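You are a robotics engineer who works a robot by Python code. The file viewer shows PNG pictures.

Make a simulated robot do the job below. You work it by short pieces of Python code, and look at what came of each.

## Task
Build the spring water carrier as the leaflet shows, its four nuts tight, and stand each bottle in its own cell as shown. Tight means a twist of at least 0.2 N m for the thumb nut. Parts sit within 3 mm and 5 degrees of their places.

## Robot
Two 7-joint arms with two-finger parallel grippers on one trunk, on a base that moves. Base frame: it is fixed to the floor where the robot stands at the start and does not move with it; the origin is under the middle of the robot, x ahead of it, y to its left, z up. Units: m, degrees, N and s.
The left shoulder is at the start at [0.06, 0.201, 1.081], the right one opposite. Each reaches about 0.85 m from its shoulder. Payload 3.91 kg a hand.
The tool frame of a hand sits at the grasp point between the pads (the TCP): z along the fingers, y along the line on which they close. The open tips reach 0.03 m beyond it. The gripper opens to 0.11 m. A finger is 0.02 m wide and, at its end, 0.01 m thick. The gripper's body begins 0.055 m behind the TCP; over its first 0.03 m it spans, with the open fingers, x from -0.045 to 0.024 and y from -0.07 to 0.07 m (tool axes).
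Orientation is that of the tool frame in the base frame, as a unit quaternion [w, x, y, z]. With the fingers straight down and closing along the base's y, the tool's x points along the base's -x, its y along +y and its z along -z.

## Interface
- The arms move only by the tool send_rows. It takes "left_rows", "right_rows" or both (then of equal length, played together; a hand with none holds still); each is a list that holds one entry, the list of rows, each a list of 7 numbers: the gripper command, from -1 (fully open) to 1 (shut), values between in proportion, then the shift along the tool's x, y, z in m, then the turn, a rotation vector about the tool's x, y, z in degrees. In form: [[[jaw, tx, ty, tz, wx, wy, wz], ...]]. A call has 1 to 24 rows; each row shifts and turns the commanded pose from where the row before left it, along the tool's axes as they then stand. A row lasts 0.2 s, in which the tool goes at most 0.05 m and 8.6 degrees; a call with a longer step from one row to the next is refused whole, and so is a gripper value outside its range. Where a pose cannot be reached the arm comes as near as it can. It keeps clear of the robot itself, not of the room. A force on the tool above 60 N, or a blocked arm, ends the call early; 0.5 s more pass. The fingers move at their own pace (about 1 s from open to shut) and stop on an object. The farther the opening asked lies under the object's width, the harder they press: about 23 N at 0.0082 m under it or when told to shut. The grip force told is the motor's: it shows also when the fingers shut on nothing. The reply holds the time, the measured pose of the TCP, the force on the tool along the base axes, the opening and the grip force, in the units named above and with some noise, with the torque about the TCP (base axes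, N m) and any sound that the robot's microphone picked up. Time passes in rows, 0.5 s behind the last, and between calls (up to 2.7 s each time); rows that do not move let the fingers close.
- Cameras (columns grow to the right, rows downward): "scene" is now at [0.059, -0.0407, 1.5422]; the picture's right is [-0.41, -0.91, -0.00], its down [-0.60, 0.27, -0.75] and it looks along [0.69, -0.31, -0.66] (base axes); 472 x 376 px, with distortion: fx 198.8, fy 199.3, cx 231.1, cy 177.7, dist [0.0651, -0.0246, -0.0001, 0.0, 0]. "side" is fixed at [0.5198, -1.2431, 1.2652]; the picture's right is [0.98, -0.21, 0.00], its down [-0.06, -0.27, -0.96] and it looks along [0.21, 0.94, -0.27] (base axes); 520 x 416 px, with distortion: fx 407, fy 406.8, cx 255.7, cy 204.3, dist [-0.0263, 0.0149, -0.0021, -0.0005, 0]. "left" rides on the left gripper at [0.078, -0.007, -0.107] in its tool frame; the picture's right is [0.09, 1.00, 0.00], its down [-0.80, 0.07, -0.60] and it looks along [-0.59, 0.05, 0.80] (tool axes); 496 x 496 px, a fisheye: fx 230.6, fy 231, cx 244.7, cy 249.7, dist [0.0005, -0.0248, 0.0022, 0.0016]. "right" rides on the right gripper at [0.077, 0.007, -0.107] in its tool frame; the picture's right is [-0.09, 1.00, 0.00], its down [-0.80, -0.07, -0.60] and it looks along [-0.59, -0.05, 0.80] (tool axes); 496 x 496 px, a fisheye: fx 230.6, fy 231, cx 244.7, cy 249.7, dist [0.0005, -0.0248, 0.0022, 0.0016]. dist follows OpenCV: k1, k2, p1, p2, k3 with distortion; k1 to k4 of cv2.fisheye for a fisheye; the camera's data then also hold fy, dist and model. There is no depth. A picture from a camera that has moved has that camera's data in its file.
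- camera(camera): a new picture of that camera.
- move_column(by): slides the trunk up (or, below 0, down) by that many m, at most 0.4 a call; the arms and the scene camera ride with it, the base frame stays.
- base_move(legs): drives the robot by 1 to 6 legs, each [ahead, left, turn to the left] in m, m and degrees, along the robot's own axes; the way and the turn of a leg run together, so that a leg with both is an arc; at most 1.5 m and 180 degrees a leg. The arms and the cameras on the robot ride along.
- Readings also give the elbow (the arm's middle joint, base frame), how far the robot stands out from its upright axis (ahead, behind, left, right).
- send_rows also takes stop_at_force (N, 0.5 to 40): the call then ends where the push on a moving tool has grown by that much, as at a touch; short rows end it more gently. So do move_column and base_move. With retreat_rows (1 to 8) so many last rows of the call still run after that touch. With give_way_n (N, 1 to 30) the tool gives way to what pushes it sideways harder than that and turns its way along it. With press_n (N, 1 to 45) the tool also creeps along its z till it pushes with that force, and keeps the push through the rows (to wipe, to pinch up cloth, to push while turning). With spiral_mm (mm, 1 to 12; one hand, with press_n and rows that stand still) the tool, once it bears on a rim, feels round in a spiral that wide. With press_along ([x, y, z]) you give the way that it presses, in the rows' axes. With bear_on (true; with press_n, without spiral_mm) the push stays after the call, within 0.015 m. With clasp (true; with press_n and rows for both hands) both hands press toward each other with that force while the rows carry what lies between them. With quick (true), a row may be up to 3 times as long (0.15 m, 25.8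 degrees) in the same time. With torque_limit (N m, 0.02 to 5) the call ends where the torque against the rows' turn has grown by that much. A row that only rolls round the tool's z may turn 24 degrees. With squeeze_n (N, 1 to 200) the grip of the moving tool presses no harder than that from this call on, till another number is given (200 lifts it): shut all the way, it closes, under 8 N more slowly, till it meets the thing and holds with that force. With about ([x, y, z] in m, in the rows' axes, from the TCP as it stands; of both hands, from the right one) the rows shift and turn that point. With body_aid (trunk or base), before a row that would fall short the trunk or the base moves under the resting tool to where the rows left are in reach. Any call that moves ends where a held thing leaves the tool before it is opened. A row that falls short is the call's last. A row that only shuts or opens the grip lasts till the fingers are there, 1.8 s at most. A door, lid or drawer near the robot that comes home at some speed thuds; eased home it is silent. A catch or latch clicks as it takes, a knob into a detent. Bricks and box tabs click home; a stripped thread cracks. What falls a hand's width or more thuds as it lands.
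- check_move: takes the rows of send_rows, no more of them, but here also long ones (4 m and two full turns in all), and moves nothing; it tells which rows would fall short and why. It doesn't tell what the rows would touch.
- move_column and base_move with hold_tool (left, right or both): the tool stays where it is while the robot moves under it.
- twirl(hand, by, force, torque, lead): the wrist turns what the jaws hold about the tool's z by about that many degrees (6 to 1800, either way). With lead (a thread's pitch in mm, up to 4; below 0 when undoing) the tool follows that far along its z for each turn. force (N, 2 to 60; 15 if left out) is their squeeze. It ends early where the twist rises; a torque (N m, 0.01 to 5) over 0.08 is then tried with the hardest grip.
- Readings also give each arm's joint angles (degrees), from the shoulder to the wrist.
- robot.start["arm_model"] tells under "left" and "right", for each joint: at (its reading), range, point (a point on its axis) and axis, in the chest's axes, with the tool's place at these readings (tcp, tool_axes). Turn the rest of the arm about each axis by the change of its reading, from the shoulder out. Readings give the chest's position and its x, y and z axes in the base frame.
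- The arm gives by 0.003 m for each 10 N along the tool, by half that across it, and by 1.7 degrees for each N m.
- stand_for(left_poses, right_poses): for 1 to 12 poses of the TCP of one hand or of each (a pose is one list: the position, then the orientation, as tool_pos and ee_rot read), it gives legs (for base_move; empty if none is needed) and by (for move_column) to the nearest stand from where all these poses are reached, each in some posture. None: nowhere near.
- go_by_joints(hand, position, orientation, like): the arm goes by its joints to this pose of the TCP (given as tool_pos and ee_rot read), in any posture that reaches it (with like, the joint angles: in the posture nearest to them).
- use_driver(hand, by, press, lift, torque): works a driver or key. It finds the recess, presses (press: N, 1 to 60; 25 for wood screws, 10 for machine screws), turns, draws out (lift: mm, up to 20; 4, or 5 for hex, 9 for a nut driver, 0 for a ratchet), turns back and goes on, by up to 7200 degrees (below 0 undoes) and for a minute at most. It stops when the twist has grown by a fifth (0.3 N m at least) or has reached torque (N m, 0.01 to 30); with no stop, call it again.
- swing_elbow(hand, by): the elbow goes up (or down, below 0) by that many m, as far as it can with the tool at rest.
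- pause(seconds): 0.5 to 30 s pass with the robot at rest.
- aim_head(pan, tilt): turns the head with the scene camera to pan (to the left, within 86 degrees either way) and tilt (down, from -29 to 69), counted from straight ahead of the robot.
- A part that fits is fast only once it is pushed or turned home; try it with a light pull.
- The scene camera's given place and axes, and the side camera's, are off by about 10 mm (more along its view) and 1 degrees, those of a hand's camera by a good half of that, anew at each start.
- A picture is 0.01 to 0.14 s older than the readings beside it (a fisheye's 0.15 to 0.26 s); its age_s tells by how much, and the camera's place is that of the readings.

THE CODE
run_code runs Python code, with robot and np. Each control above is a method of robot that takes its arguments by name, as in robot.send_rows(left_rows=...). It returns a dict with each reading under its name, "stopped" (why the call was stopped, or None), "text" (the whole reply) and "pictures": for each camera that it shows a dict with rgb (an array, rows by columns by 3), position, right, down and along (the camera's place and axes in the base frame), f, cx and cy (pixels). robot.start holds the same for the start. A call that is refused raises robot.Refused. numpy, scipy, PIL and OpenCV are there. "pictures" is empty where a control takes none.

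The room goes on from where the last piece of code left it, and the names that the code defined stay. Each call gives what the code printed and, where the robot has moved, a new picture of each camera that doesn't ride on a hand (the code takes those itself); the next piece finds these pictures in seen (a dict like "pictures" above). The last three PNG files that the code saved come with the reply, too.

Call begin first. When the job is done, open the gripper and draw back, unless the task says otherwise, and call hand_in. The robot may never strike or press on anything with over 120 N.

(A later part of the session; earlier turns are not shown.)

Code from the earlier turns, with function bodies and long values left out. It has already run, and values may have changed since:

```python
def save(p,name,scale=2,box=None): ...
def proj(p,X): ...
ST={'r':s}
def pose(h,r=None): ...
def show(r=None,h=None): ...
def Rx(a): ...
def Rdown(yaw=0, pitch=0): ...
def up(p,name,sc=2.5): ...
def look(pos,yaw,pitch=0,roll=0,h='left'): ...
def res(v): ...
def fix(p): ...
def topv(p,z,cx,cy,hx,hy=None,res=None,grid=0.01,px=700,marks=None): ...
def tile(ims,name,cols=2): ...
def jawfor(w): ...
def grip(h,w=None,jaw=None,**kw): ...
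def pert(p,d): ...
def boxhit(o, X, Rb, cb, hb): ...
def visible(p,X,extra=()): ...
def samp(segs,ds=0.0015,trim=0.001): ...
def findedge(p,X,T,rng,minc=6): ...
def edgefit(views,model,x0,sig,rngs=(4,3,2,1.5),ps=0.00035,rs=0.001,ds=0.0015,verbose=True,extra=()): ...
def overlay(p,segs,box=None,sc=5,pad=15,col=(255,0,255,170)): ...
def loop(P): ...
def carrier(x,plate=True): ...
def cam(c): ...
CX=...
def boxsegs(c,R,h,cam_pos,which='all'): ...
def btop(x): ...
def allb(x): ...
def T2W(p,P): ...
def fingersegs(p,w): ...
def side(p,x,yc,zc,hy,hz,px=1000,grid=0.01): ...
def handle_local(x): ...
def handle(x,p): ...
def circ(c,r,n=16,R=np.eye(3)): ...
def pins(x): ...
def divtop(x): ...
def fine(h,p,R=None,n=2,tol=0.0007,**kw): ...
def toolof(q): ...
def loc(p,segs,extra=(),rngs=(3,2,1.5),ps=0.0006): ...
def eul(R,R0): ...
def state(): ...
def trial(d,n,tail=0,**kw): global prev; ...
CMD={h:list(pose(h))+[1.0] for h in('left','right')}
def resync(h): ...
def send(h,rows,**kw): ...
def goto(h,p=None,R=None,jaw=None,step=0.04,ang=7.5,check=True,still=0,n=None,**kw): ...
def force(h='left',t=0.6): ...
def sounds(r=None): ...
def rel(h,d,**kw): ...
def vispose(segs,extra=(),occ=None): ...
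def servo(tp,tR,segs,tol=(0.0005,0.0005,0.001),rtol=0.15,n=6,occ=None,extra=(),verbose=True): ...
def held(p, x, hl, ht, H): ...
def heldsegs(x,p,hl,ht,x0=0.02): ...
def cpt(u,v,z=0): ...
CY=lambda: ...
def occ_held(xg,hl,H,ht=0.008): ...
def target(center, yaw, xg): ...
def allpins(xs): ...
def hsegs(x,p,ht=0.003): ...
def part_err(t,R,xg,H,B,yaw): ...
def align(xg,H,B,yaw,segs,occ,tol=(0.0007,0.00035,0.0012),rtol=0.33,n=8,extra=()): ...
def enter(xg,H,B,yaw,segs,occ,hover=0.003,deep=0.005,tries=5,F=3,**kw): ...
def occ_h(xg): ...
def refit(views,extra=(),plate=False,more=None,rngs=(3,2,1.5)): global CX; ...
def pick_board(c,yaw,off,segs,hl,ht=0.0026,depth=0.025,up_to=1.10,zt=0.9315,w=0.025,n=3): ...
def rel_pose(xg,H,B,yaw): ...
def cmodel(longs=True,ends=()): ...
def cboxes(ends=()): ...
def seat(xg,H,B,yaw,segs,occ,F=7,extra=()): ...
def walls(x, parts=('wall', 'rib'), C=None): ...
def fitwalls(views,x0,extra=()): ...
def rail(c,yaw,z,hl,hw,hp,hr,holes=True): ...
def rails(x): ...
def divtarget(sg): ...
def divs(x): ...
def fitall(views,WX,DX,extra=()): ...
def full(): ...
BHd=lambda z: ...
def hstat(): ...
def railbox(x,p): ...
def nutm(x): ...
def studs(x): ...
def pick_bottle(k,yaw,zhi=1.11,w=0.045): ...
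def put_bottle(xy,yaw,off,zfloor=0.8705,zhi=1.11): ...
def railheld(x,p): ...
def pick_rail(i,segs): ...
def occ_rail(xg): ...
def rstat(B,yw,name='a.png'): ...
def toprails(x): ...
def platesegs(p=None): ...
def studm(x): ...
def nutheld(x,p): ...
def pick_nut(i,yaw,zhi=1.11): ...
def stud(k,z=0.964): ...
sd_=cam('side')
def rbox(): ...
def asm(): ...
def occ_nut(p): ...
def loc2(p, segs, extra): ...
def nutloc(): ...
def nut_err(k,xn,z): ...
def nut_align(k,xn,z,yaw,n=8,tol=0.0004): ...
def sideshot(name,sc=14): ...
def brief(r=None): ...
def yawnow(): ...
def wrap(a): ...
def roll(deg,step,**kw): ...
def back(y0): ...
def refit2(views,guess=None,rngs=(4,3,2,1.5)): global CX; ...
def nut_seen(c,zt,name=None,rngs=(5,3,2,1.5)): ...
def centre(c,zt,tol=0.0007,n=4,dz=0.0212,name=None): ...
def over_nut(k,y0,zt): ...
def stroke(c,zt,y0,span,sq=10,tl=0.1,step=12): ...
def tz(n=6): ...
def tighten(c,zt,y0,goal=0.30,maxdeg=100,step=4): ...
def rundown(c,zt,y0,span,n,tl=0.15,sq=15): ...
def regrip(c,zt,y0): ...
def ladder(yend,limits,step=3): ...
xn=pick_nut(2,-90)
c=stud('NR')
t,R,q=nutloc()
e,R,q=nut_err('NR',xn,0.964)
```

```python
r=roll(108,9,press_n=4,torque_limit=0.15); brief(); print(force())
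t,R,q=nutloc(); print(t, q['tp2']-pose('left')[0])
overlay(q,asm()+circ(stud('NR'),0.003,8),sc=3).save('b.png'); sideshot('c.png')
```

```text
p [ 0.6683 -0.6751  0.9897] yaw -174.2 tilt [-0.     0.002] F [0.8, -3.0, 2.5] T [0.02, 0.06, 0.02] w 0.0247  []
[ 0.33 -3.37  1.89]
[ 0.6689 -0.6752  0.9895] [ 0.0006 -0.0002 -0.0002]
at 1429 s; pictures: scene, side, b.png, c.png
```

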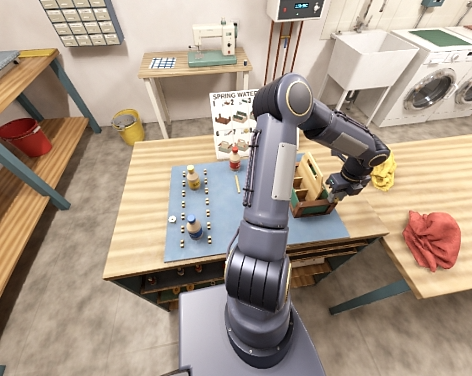

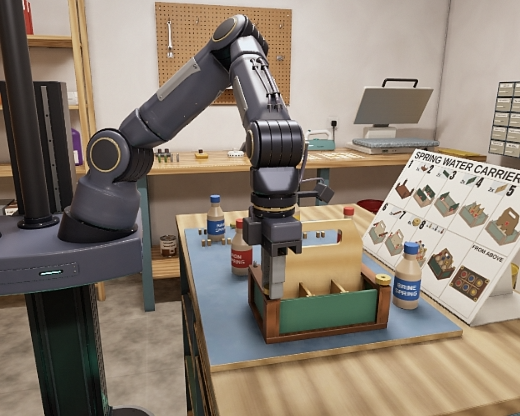

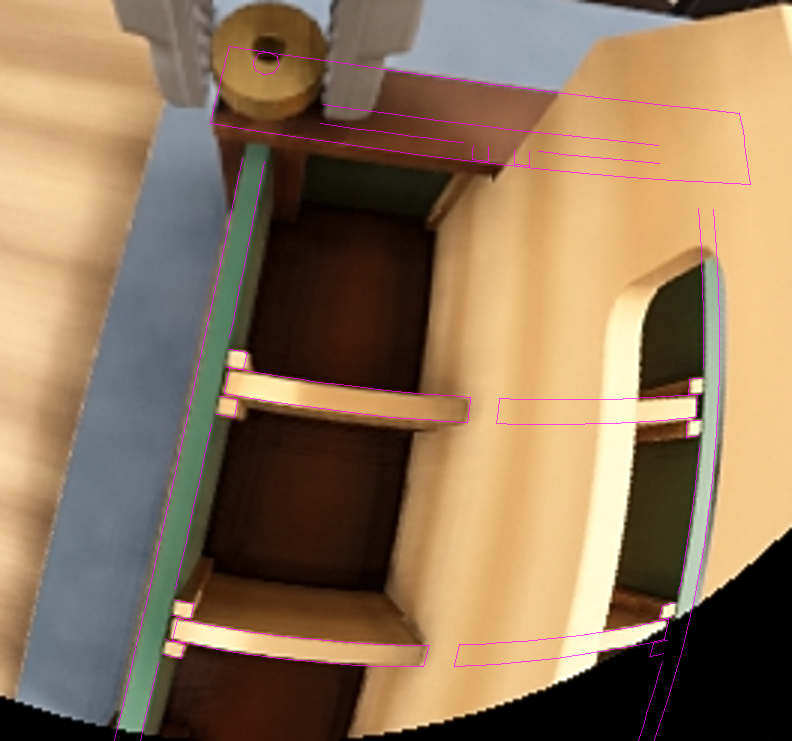

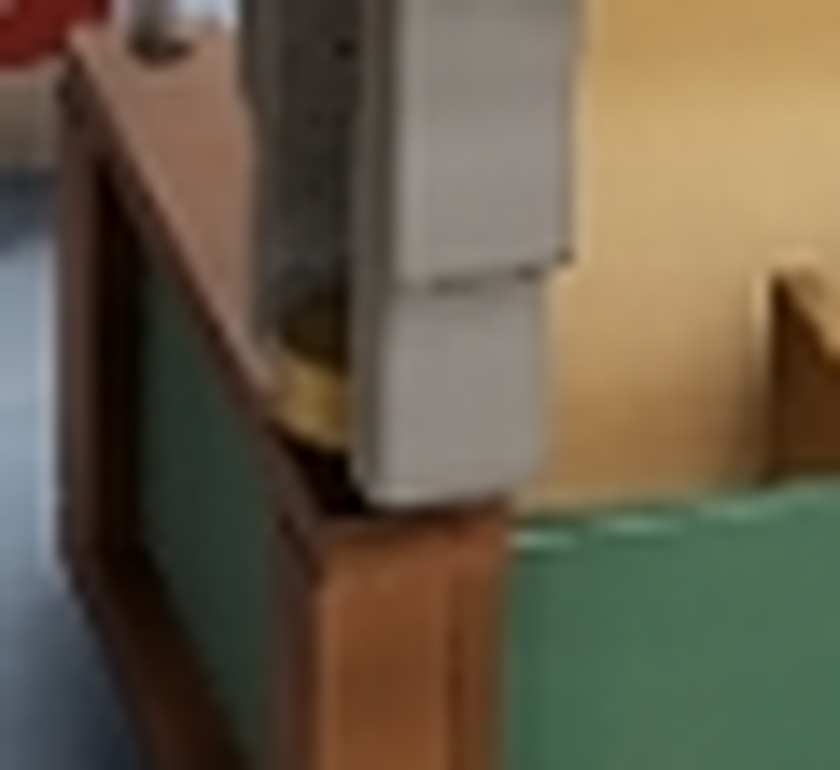

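```python
zt=0.9698; c=stud('NR',zt); c0=c.copy()
c,zt,hit=rundown(c,zt,-66,108,4); print(c,(c-c0)*1000,zt,hit); sideshot('b.png')
```

```text
centre [ 0.6675 -0.6746] [-0.   0.5 -0.5]
p [ 0.6685 -0.675   0.9899] yaw -174.0 tilt [-0.     0.002] F [2.5, -0.2, 0.1] T [0.01, -0.04, 0.01] w 0.0243  []
  centre [ 0.6669 -0.6746] [-0.1  0.6  0.8]
p [ 0.6671 -0.6753  0.9915] yaw -173.8 tilt [0.002 0.002] F [0.7, -0.5, -0.1] T [-0.04, 0.0, -0.01] w 0.0238  []
  centre [ 0.6668 -0.6735] [ 0.6 -0.3 -0.8]
p [ 0.6676 -0.6743  0.9886] yaw -174.2 tilt [-0.     0.002] F [0.6, 1.2, 0.3] T [0.03, -0.03, 0.01] w 0.0246  []
  centre [ 0.6672 -0.6745] [ 0.5  0.  -0.2]
p [ 0.6675 -0.6742  0.9897] yaw -173.8 tilt [-0.     0.002] F [0.4, 1.6, 0.4] T [0.03, -0.04, 0.01] w 0.0245  []
[ 0.6672 -0.6745  0.9691] [-1.2732  1.2175 -0.72  ] 0.9688399999999999 False
at 1462 s; pictures: scene, side, c.png, b.png
```

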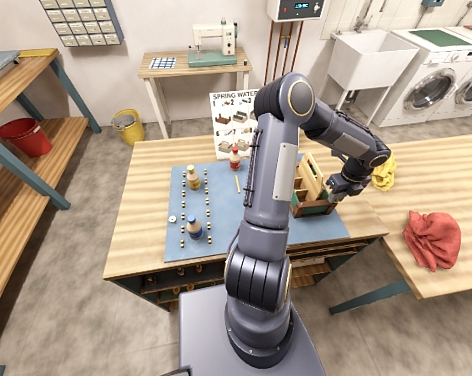

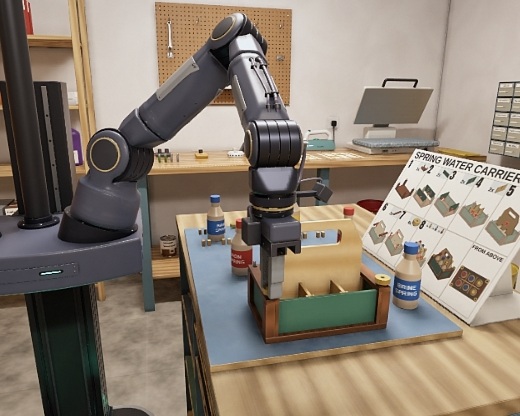

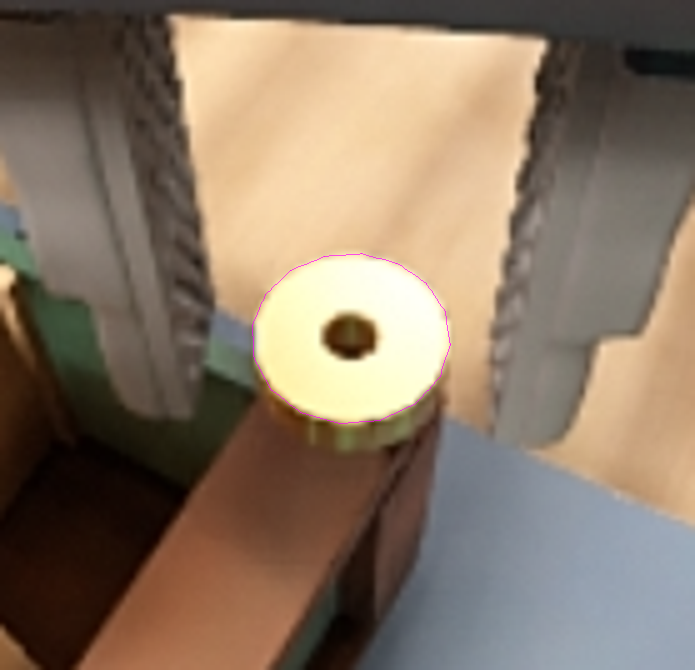

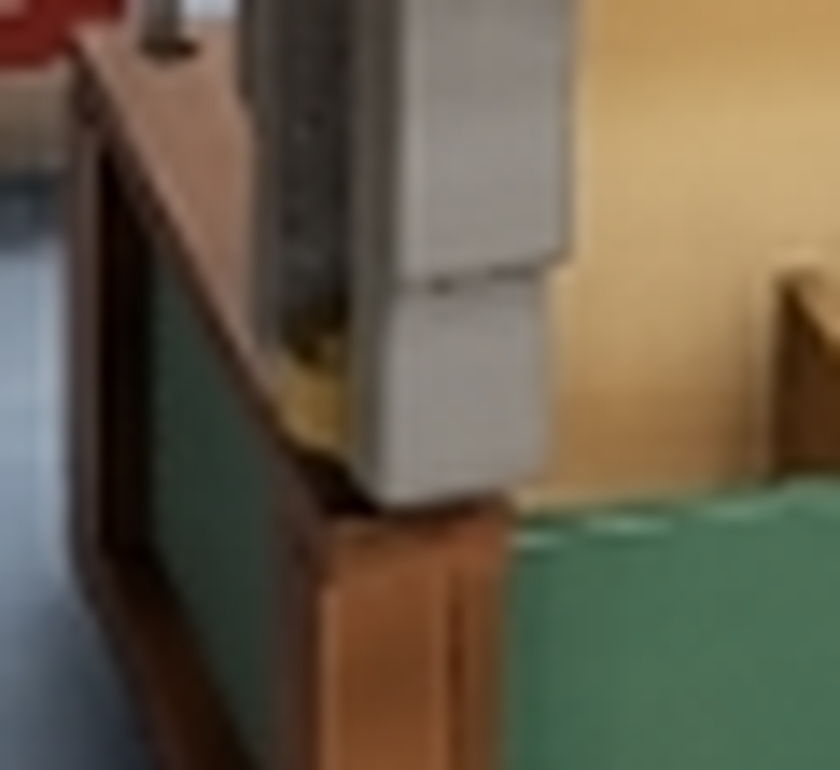

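```python
c,zt,hit=rundown(c,zt,-66,108,7); print(c,(c-c0)*1000,zt,hit); sideshot('b.png')
```

```text
centre [ 0.6657 -0.6744] [-0.1 -0.1 -0.6]
p [ 0.667  -0.6738  0.9885] yaw -174.0 tilt [0.002 0.002] F [1.6, -0.5, 2.7] T [0.02, 0.04, 0.04] w 0.0235  []
  centre [ 0.6666 -0.6737] [-0.2  0.6 -0.5]
p [ 0.6666 -0.6727  0.9888] yaw -174.0 tilt [ 0.    -0.002] F [1.5, 0.1, -0.3] T [-0.01, 0.02, 0.03] w 0.0249  []
  centre [ 0.6645 -0.6737] [-0.3  0.3  0.1]
p [ 0.6667 -0.6729  0.9888] yaw -174.0 tilt [0. 0.] F [-1.5, -0.5, 0.7] T [0.0, 0.01, 0.03] w 0.0245  []
  centre [ 0.6651 -0.674 ] [ 0.3 -0.  -0.2]
p [ 0.6657 -0.6719  0.9878] yaw -173.8 tilt [0.002 0.002] F [-1.5, -1.3, -0.2] T [0.01, 0.01, -0.01] w 0.0244  []
  centre [ 0.6648 -0.6724] [-0.3  0.6  0.8]
p [ 0.6657 -0.6733  0.9877] yaw -174.4 tilt [ 0.004 -0.004] F [2.3, -1.0, 0.0] T [-0.02, -0.04, -0.01] w 0.0251  []
  centre [ 0.6656 -0.6721] [-0.2 -0.1 -0.4]
p [ 0.6656 -0.6719  0.9887] yaw -173.9 tilt [ 0.006 -0.002] F [0.8, 0.1, 2.7] T [-0.02, 0.03, 0.03] w 0.0233  []
  centre [ 0.6644 -0.6712] [ 0.1 -0.4  0.8]
p [ 0.664  -0.6721  0.9881] yaw -173.9 tilt [0.002 0.   ] F [0.7, -0.7, 1.6] T [-0.02, 0.01, 0.04] w 0.025  []
[ 0.6644 -0.6712  0.9674] [-4.0958  4.5562 -2.4   ] 0.9671599999999998 False
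at 1517 s; pictures: scene, side, c.png, b.png
```

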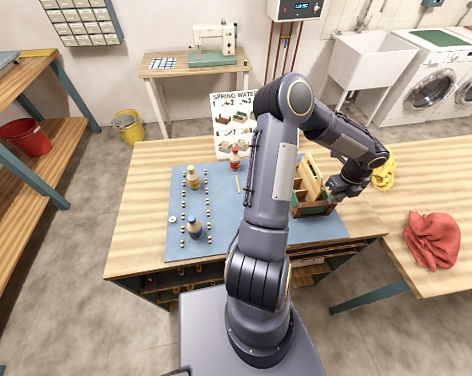

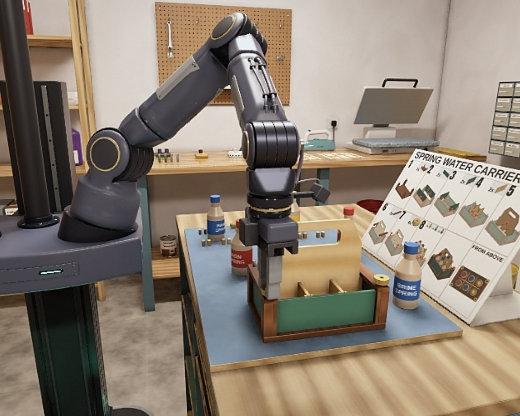

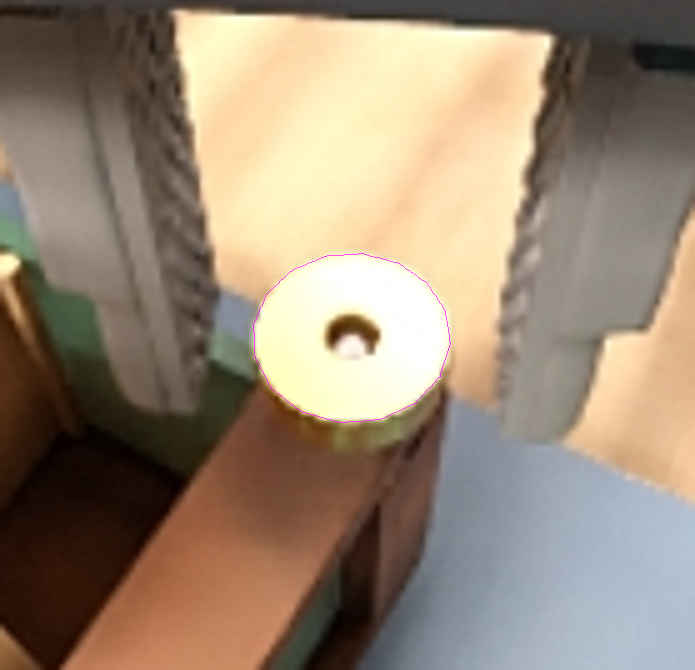

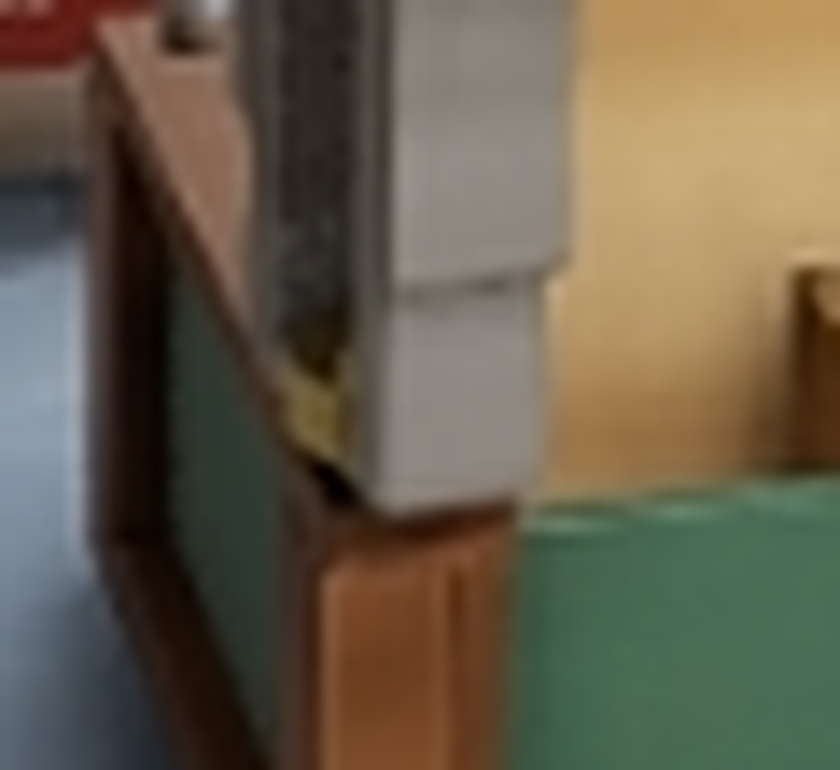

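```python
c,zt,hit=rundown(c,zt,-66,108,7); print(c,(c-c0)*1000,zt,hit); sideshot('b.png')
```

```text
centre [ 0.6643 -0.6711] [-0.1 -0.3  0.6]
p [ 0.6658 -0.6718  0.9878] yaw -173.8 tilt [ 0.008 -0.002] F [1.8, -2.4, 2.2] T [-0.03, 0.02, 0.04] w 0.0244  []
  centre [ 0.6643 -0.6708] [-0.2  0.3  0.2]
p [ 0.6646 -0.6714  0.9884] yaw -126.3 tilt [0. 0.] F [-2.2, 0.7, 0.0] T [-0.03, -0.03, -0.1] w 0.0236 stopped in row 6 (left hand): the torque grew by the amount asked; the commanded pose is now the measured one []
[ 0.6643 -0.6708  0.9669] [-4.1689  4.8887 -2.88  ] 0.9666799999999998 True
at 1533 s; pictures: scene, side, c.png, b.png
```

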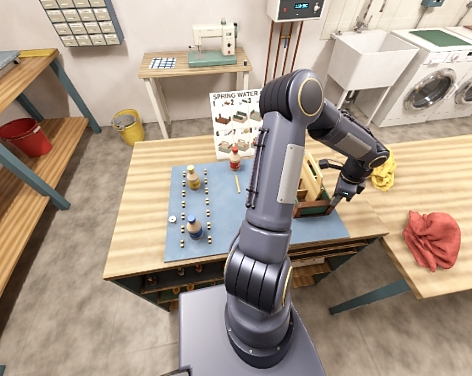

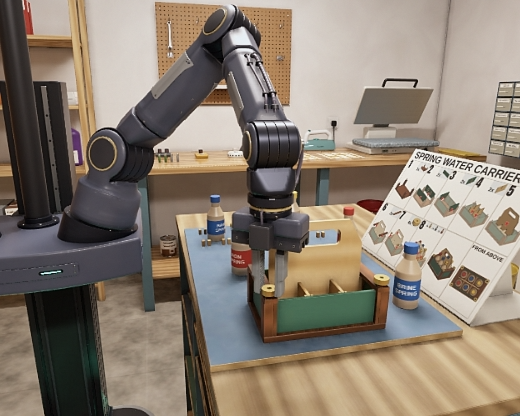

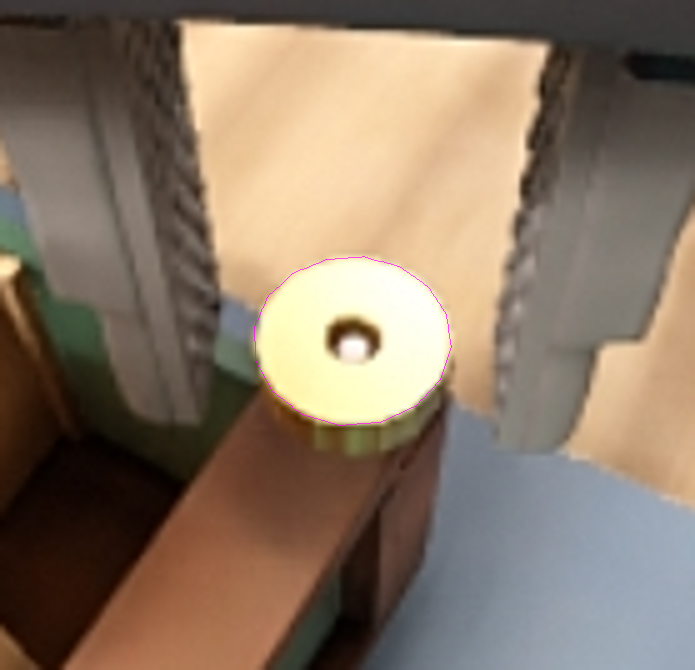

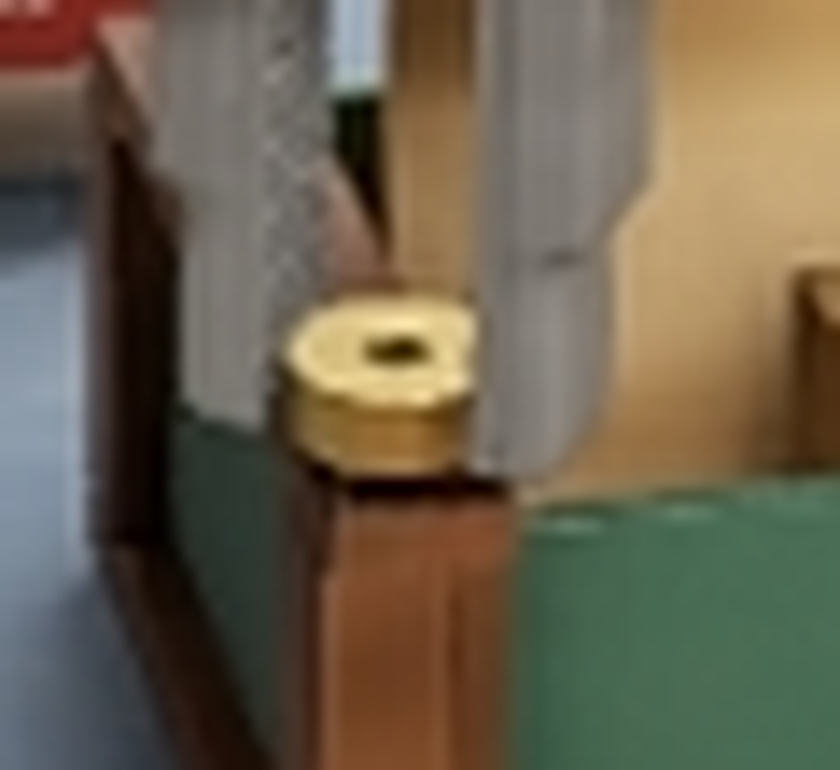

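```python
zt=0.966
c=regrip(c,zt,-66); ok=ladder(-174,[0.15,0.2,0.25,0.3,0.34,0.38]); print(ok); brief()
if not ok:
    c=regrip(c,zt,-66); print(ladder(-174,[0.25,0.3,0.34,0.38])); brief()
sideshot('b.png')
```

```text
centre [ 0.6644 -0.6728] [0.6 0.3 0.4]
limit 0.15 base 0.007 turned 16.0 T -0.04 w 0.0235 stopped []
limit 0.2 base -0.033 turned 21.4 T -0.11 w 0.0234 stopped []
limit 0.25 base -0.037 turned 24.6 T -0.09 w 0.0234 stopped []
limit 0.3 base -0.047 turned 18.0 T -0.11 w 0.0235 stopped []
limit 0.34 base -0.057 turned 8.7 T -0.09 w 0.0234 stopped []
limit 0.38 base -0.05 turned 18.4 T -0.02 w 0.0235 stopped []
True
p [ 0.666  -0.6725  0.9858] yaw -173.1 tilt [-0.013  0.009] F [-1.4, 0.6, -0.7] T [-0.03, 0.01, -0.02] w 0.0235 stopped in row 7 (left hand): the torque grew by the amount asked; the commanded pose is now the measured one []
at 1563 s; pictures: scene, side, c.png, b.png
```

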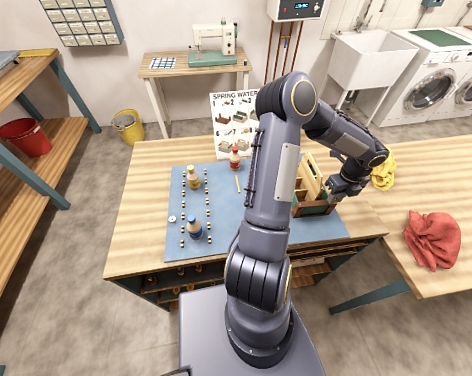

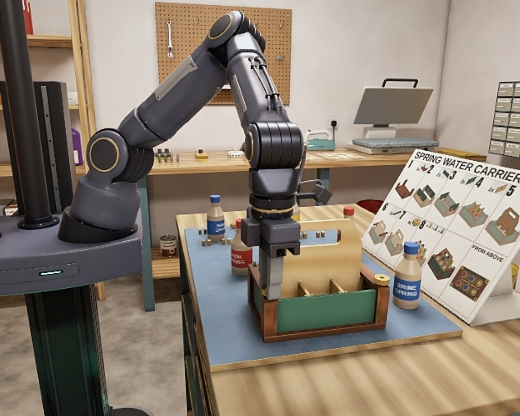

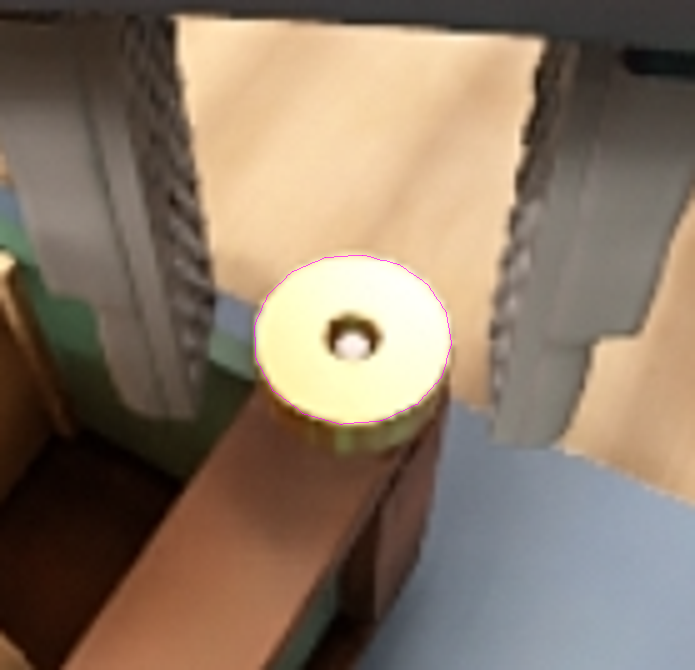

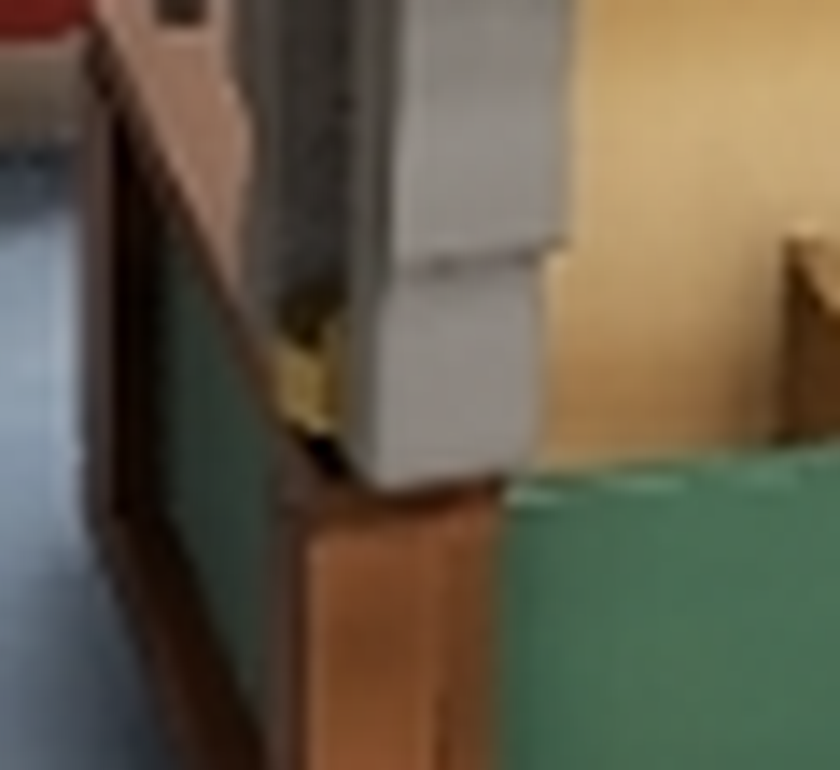

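```python
c=regrip(c,zt,-70); print(ladder(-174,[0.25,0.3,0.34,0.38])); brief()
```

```text
centre [ 0.665  -0.6722] [-0.2 -0.   0.3]
limit 0.25 base 0.003 turned 12.2 T -0.16 w 0.0235 stopped []
limit 0.3 base -0.053 turned 1.4 T -0.13 w 0.0235 stopped []
limit 0.34 base -0.06 turned 1.5 T -0.17 w 0.0235 stopped []
limit 0.38 base -0.053 turned 2.6 T -0.08 w 0.0235 stopped []
True
p [ 0.6635 -0.6692  0.9861] yaw -87.4 tilt [0.005 0.011] F [1.8, 0.0, 0.4] T [-0.02, 0.0, -0.08] w 0.0235 stopped in row 3 (left hand): the torque grew by the amount asked; the commanded pose is now the measured one []
at 1577 s; pictures: scene, side, c.png
```

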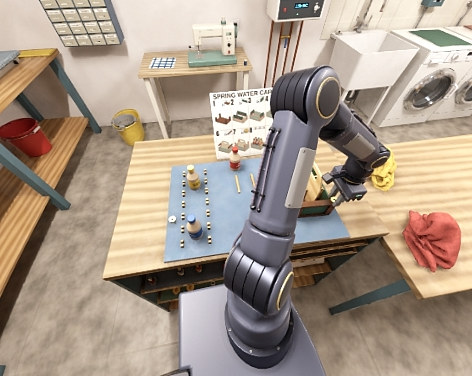

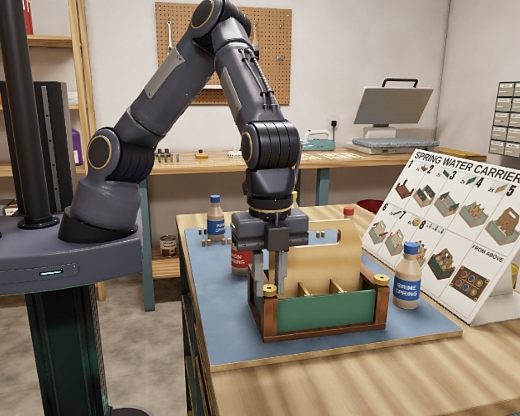

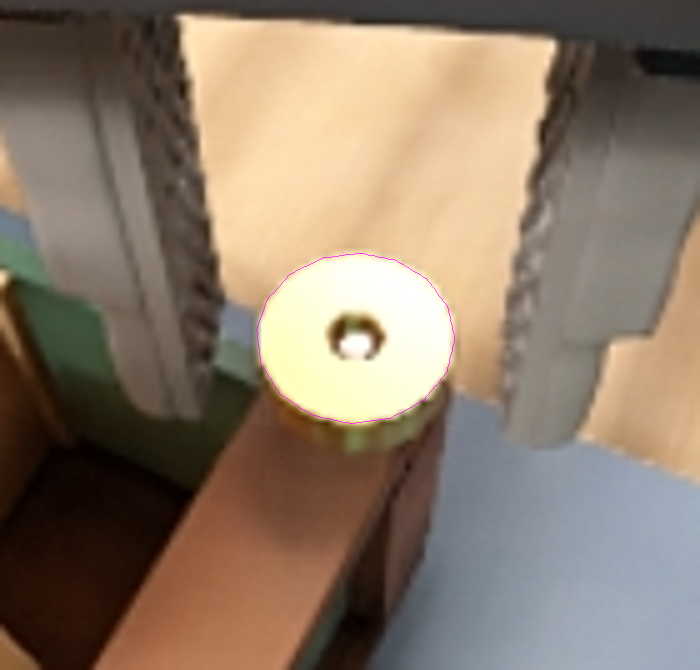

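```python
grip('left',0.04); rel('left',[0,0,0.03],step=0.008,check=False); p0=CMD['left'][0]; goto('left',[p0[0],p0[1],1.115],step=0.02,check=False)
v1=look([0.70,-0.66,1.115],-130); v2=look([0.74,-0.58,1.115],-90)
g=CX[:3]+[-0.003,0.003,-0.01]
qs=refit2([v1,v2],guess=g,rngs=(6,4,3,2,1.5)); overlay(qs[0],asm(),sc=3).save('a.png'); overlay(qs[1],asm(),sc=3).save('b.png')
v3=look([0.72,-0.3,1.115],-90); v4=look([0.706,-0.082,1.115],-90); print(ST['r']['left_elbow']); up(v4,'c.png',2)
```

```text
531 [ 0.7003 -0.6595  1.1143] 0.3 [47.9, 15.6, 25.3, 87.0, -26.3, 71.8, -59.8]
532 [ 0.7396 -0.579   1.1138] 0.2 [54.4, 7.4, 16.1, 93.3, -19.1, 67.8, -35.8]
carrier [ 0.7637 -0.6124 -0.0119] moved [-1.98  2.01 -1.43]
533 [ 0.7216 -0.3018  1.1158] 0.2 [74.6, -15.7, -13.7, 114.0, -4.8, 61.2, -89.5]
resync [ 5.8  4.7 -4.6] [-0.4052 -0.081  -0.3242]
534 [ 0.7117 -0.0772  1.1109] 0.5 [86.8, 5.2, -53.7, 98.4, 21.4, 66.8, -149.5]
[0.5622, -0.3221, 1.438]
at 1591 s; pictures: scene, side, a.png, b.png, c.png
```

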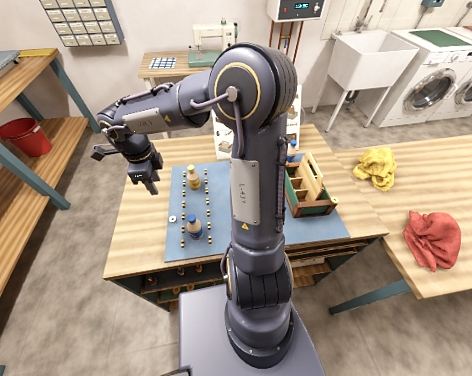

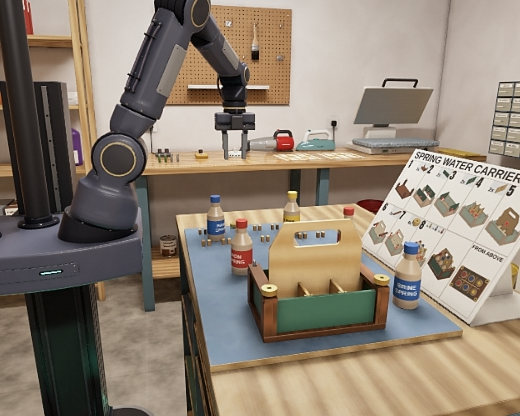

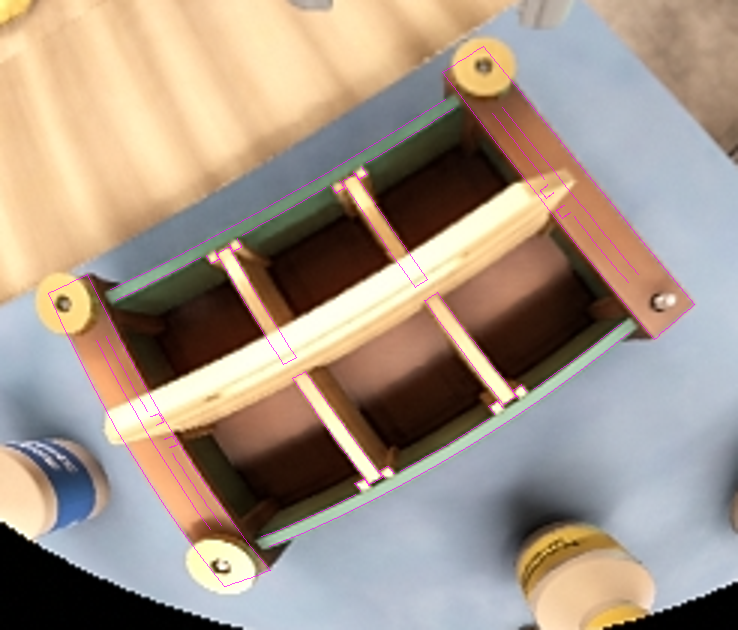

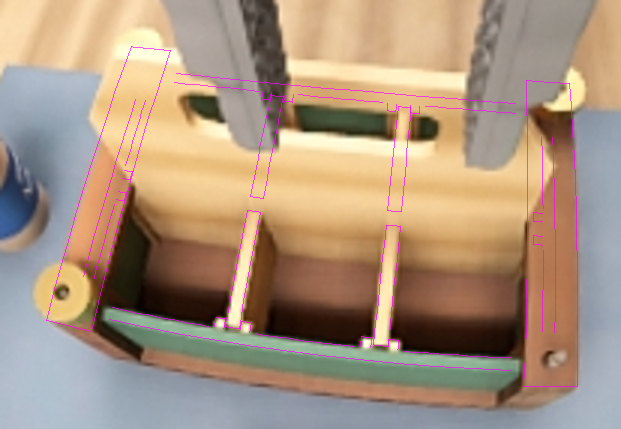

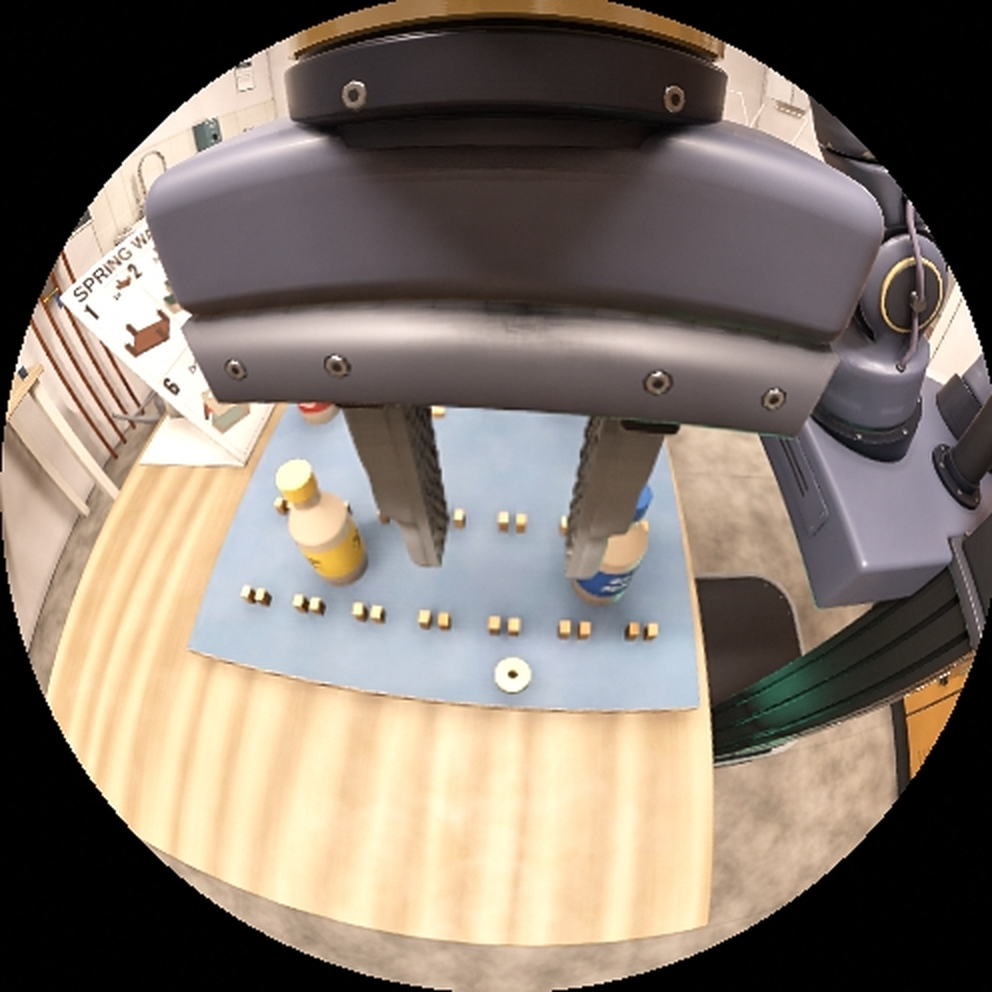

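```python
goto('left',[0.706,-0.082,1.115],Rdown(0),step=0.03,check=False); show(h='left'); print(ST['r']['left_elbow'])
xn=pick_nut(3,0); print(xn); show(h='left'); print(ST['r']['left_elbow'])
```

```text
resync [-6.5 -5.   3.9] [0.2292 0.3438 0.3438]
left p [ 0.6995 -0.087   1.1189] z [-0.006  0.004 -1.   ] yaw 0.3 F [1.2, 0.4, 0.2] T [0.02, -0.01, -0.03] w 0.0405 gf 0.0 q [80.4, 0.6, -57.1, 100.7, 16.3, 66.0, -54.7]
[0.5385, -0.3191, 1.4511]
  servo [0.2  0.74 0.19] [ 0.05 -0.19 -0.11]
  servo [-0.23  0.47  1.38] [ 0.06 -0.22 -0.09]
  servo [0.64 0.44 0.26] [ 0.15 -0.22 -0.1 ]
  servo [ 0.4  -0.41 -0.27] [ 0.2   0.35 -0.18]
  servo [ 0.38  0.94 -0.67] [-0.44 -0.08  0.38]
  servo [-0.67 -0.26  0.44] [ 0.11 -0.1  -0.23]
[-0.07  0.17  0.85]
left p [ 0.7051 -0.0828  0.9041] z [ 0.     0.002 -1.   ] yaw -0.0 F [0.4, -0.6, 0.8] T [0.04, 0.01, 0.0] w 0.0244 gf 22.6 q [98.7, 31.6, -38.6, 109.4, 53.3, 41.1, -83.6]
weight [-0.37 -0.12 -0.34]
x [-4e-05, 6e-05, 0.01896]
sd [0.00027, 0.00019, 0.00043] n [35] med 0.58
[-0.      0.0001  0.019   0.      0.      0.    ]
left p [ 0.7054 -0.0807  1.1098] z [ 0.     0.002 -1.   ] yaw -0.0 F [0.3, -0.4, -0.3] T [-0.02, 0.02, 0.0] w 0.0241 gf 23.2 q [85.3, 3.0, -53.7, 100.4, 19.2, 65.3, -57.8]
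[0.5528, -0.3202, 1.4437]
at 1617 s; pictures: scene, side, c.png, a.png
```

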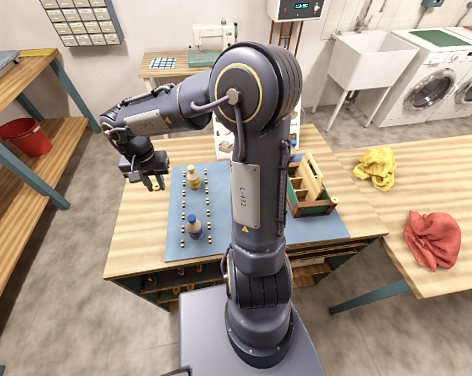

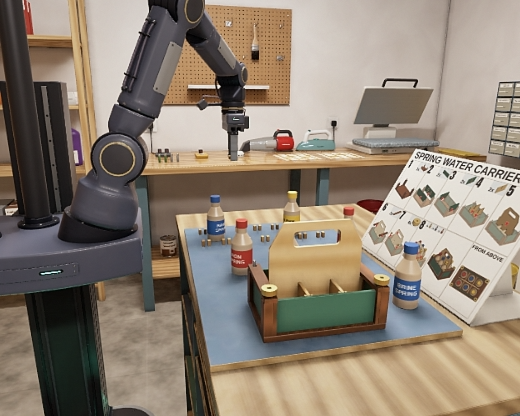

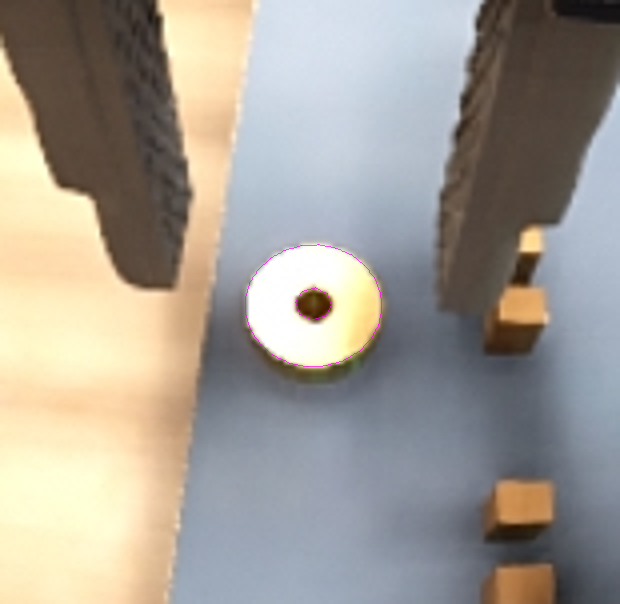

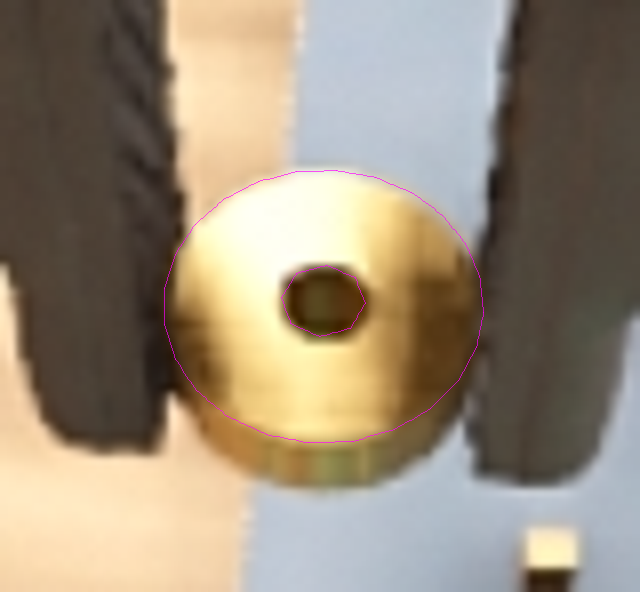

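```python
c=stud('NL'); print(c)
goto('left',[0.72,-0.30,1.115],Rdown(-22),step=0.03,check=False)
goto('left',[c[0],c[1],1.115],Rdown(-22),step=0.03,check=False); show(h='left'); print(ST['r']['left_elbow'])
t,R,q=nutloc(); print(t, q['tp2']-pose('left')[0])
goto('left',[c[0],c[1],1.03],Rdown(-22),step=0.012,stop_at_force=3,check=False)
t,R,q=nutloc(); print(t, q['tp2']-pose('left')[0])
overlay(q,asm()+circ(stud('NL'),0.003,8),sc=3).save('a.png'); up(q,'b.png',2)
```

```text
[ 0.6665 -0.5514  0.964 ]
left p [ 0.6653 -0.5534  1.1167] z [ 0.  0. -1.] yaw -22.0 F [0.1, -0.6, -1.0] T [0.02, 0.02, -0.02] w 0.0241 gf 22.9 q [53.8, -3.2, 19.8, 108.1, -17.1, 64.4, 37.2]
[0.522, -0.3108, 1.4576]
[ 0.6653 -0.5529  1.1162] [ 0.0002 -0.0013 -0.0002]
[ 0.6673 -0.5508  1.0287] [ 0.0001  0.0003 -0.0003]
at 1626 s; pictures: scene, side, a.png, b.png
```

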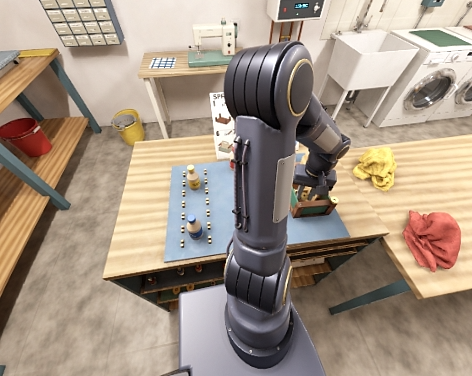

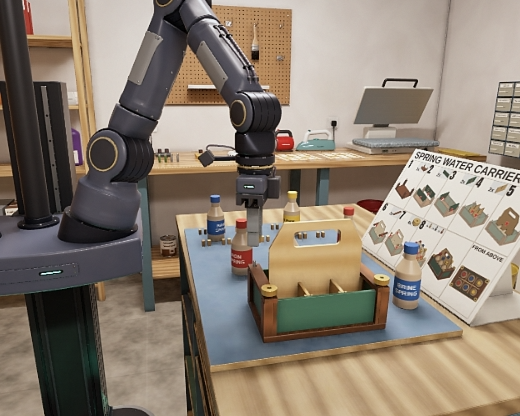

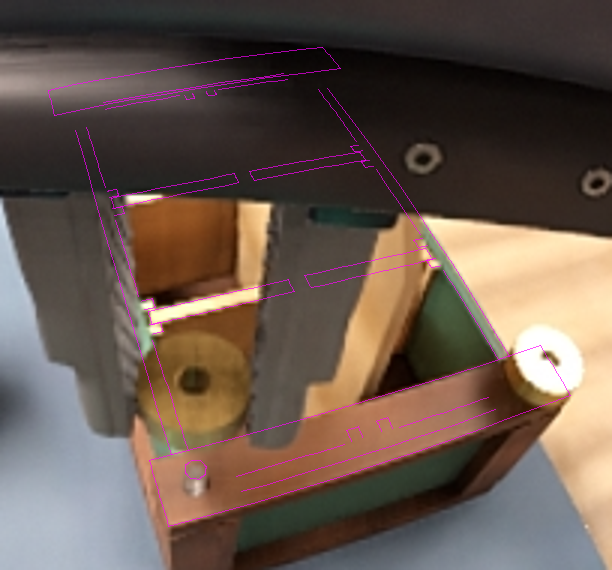

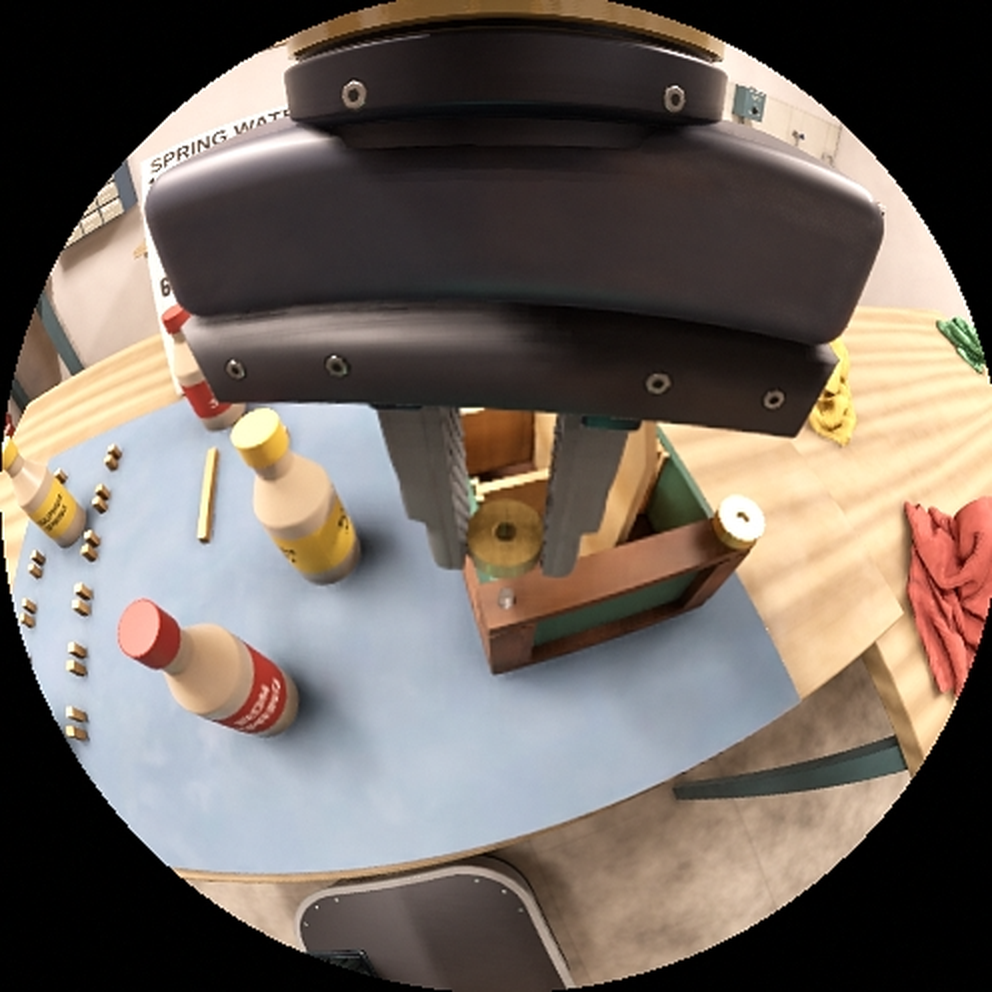

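```python
goto('left',[c[0],c[1],1.018],Rdown(-26),step=0.006,stop_at_force=3,check=False)
e,q=nut_align('NL',xn,0.9675,-26)
overlay(q,asm()+circ(stud('NL'),0.003,8),sc=4).save('b.png'); sideshot('c.png'); brief()
u_=proj(sd_,pose('left')[0]+[0.02,0,0.03])+[4,0]
save(cam('side'),'a.png',8,(int(u_[0])-55,int(u_[1])-50,int(u_[0])+55,int(u_[1])+55))
```

```text
nut [-0.61  0.11 17.47] [ 0.17  0.   -0.06]
  nut [-0.34  0.92  2.57] [ 0.13  0.01 -0.04]
  nut [-0.09 -0.15 -1.22] [ 0.14  0.02 -0.06]
p [ 0.665  -0.5517  1.0002] yaw -26.0 tilt [0.    0.002] F [0.2, -0.2, 0.1] T [-0.01, 0.01, -0.01] w 0.0241  []
at 1632 s; pictures: scene, side, b.png, c.png, a.png
```

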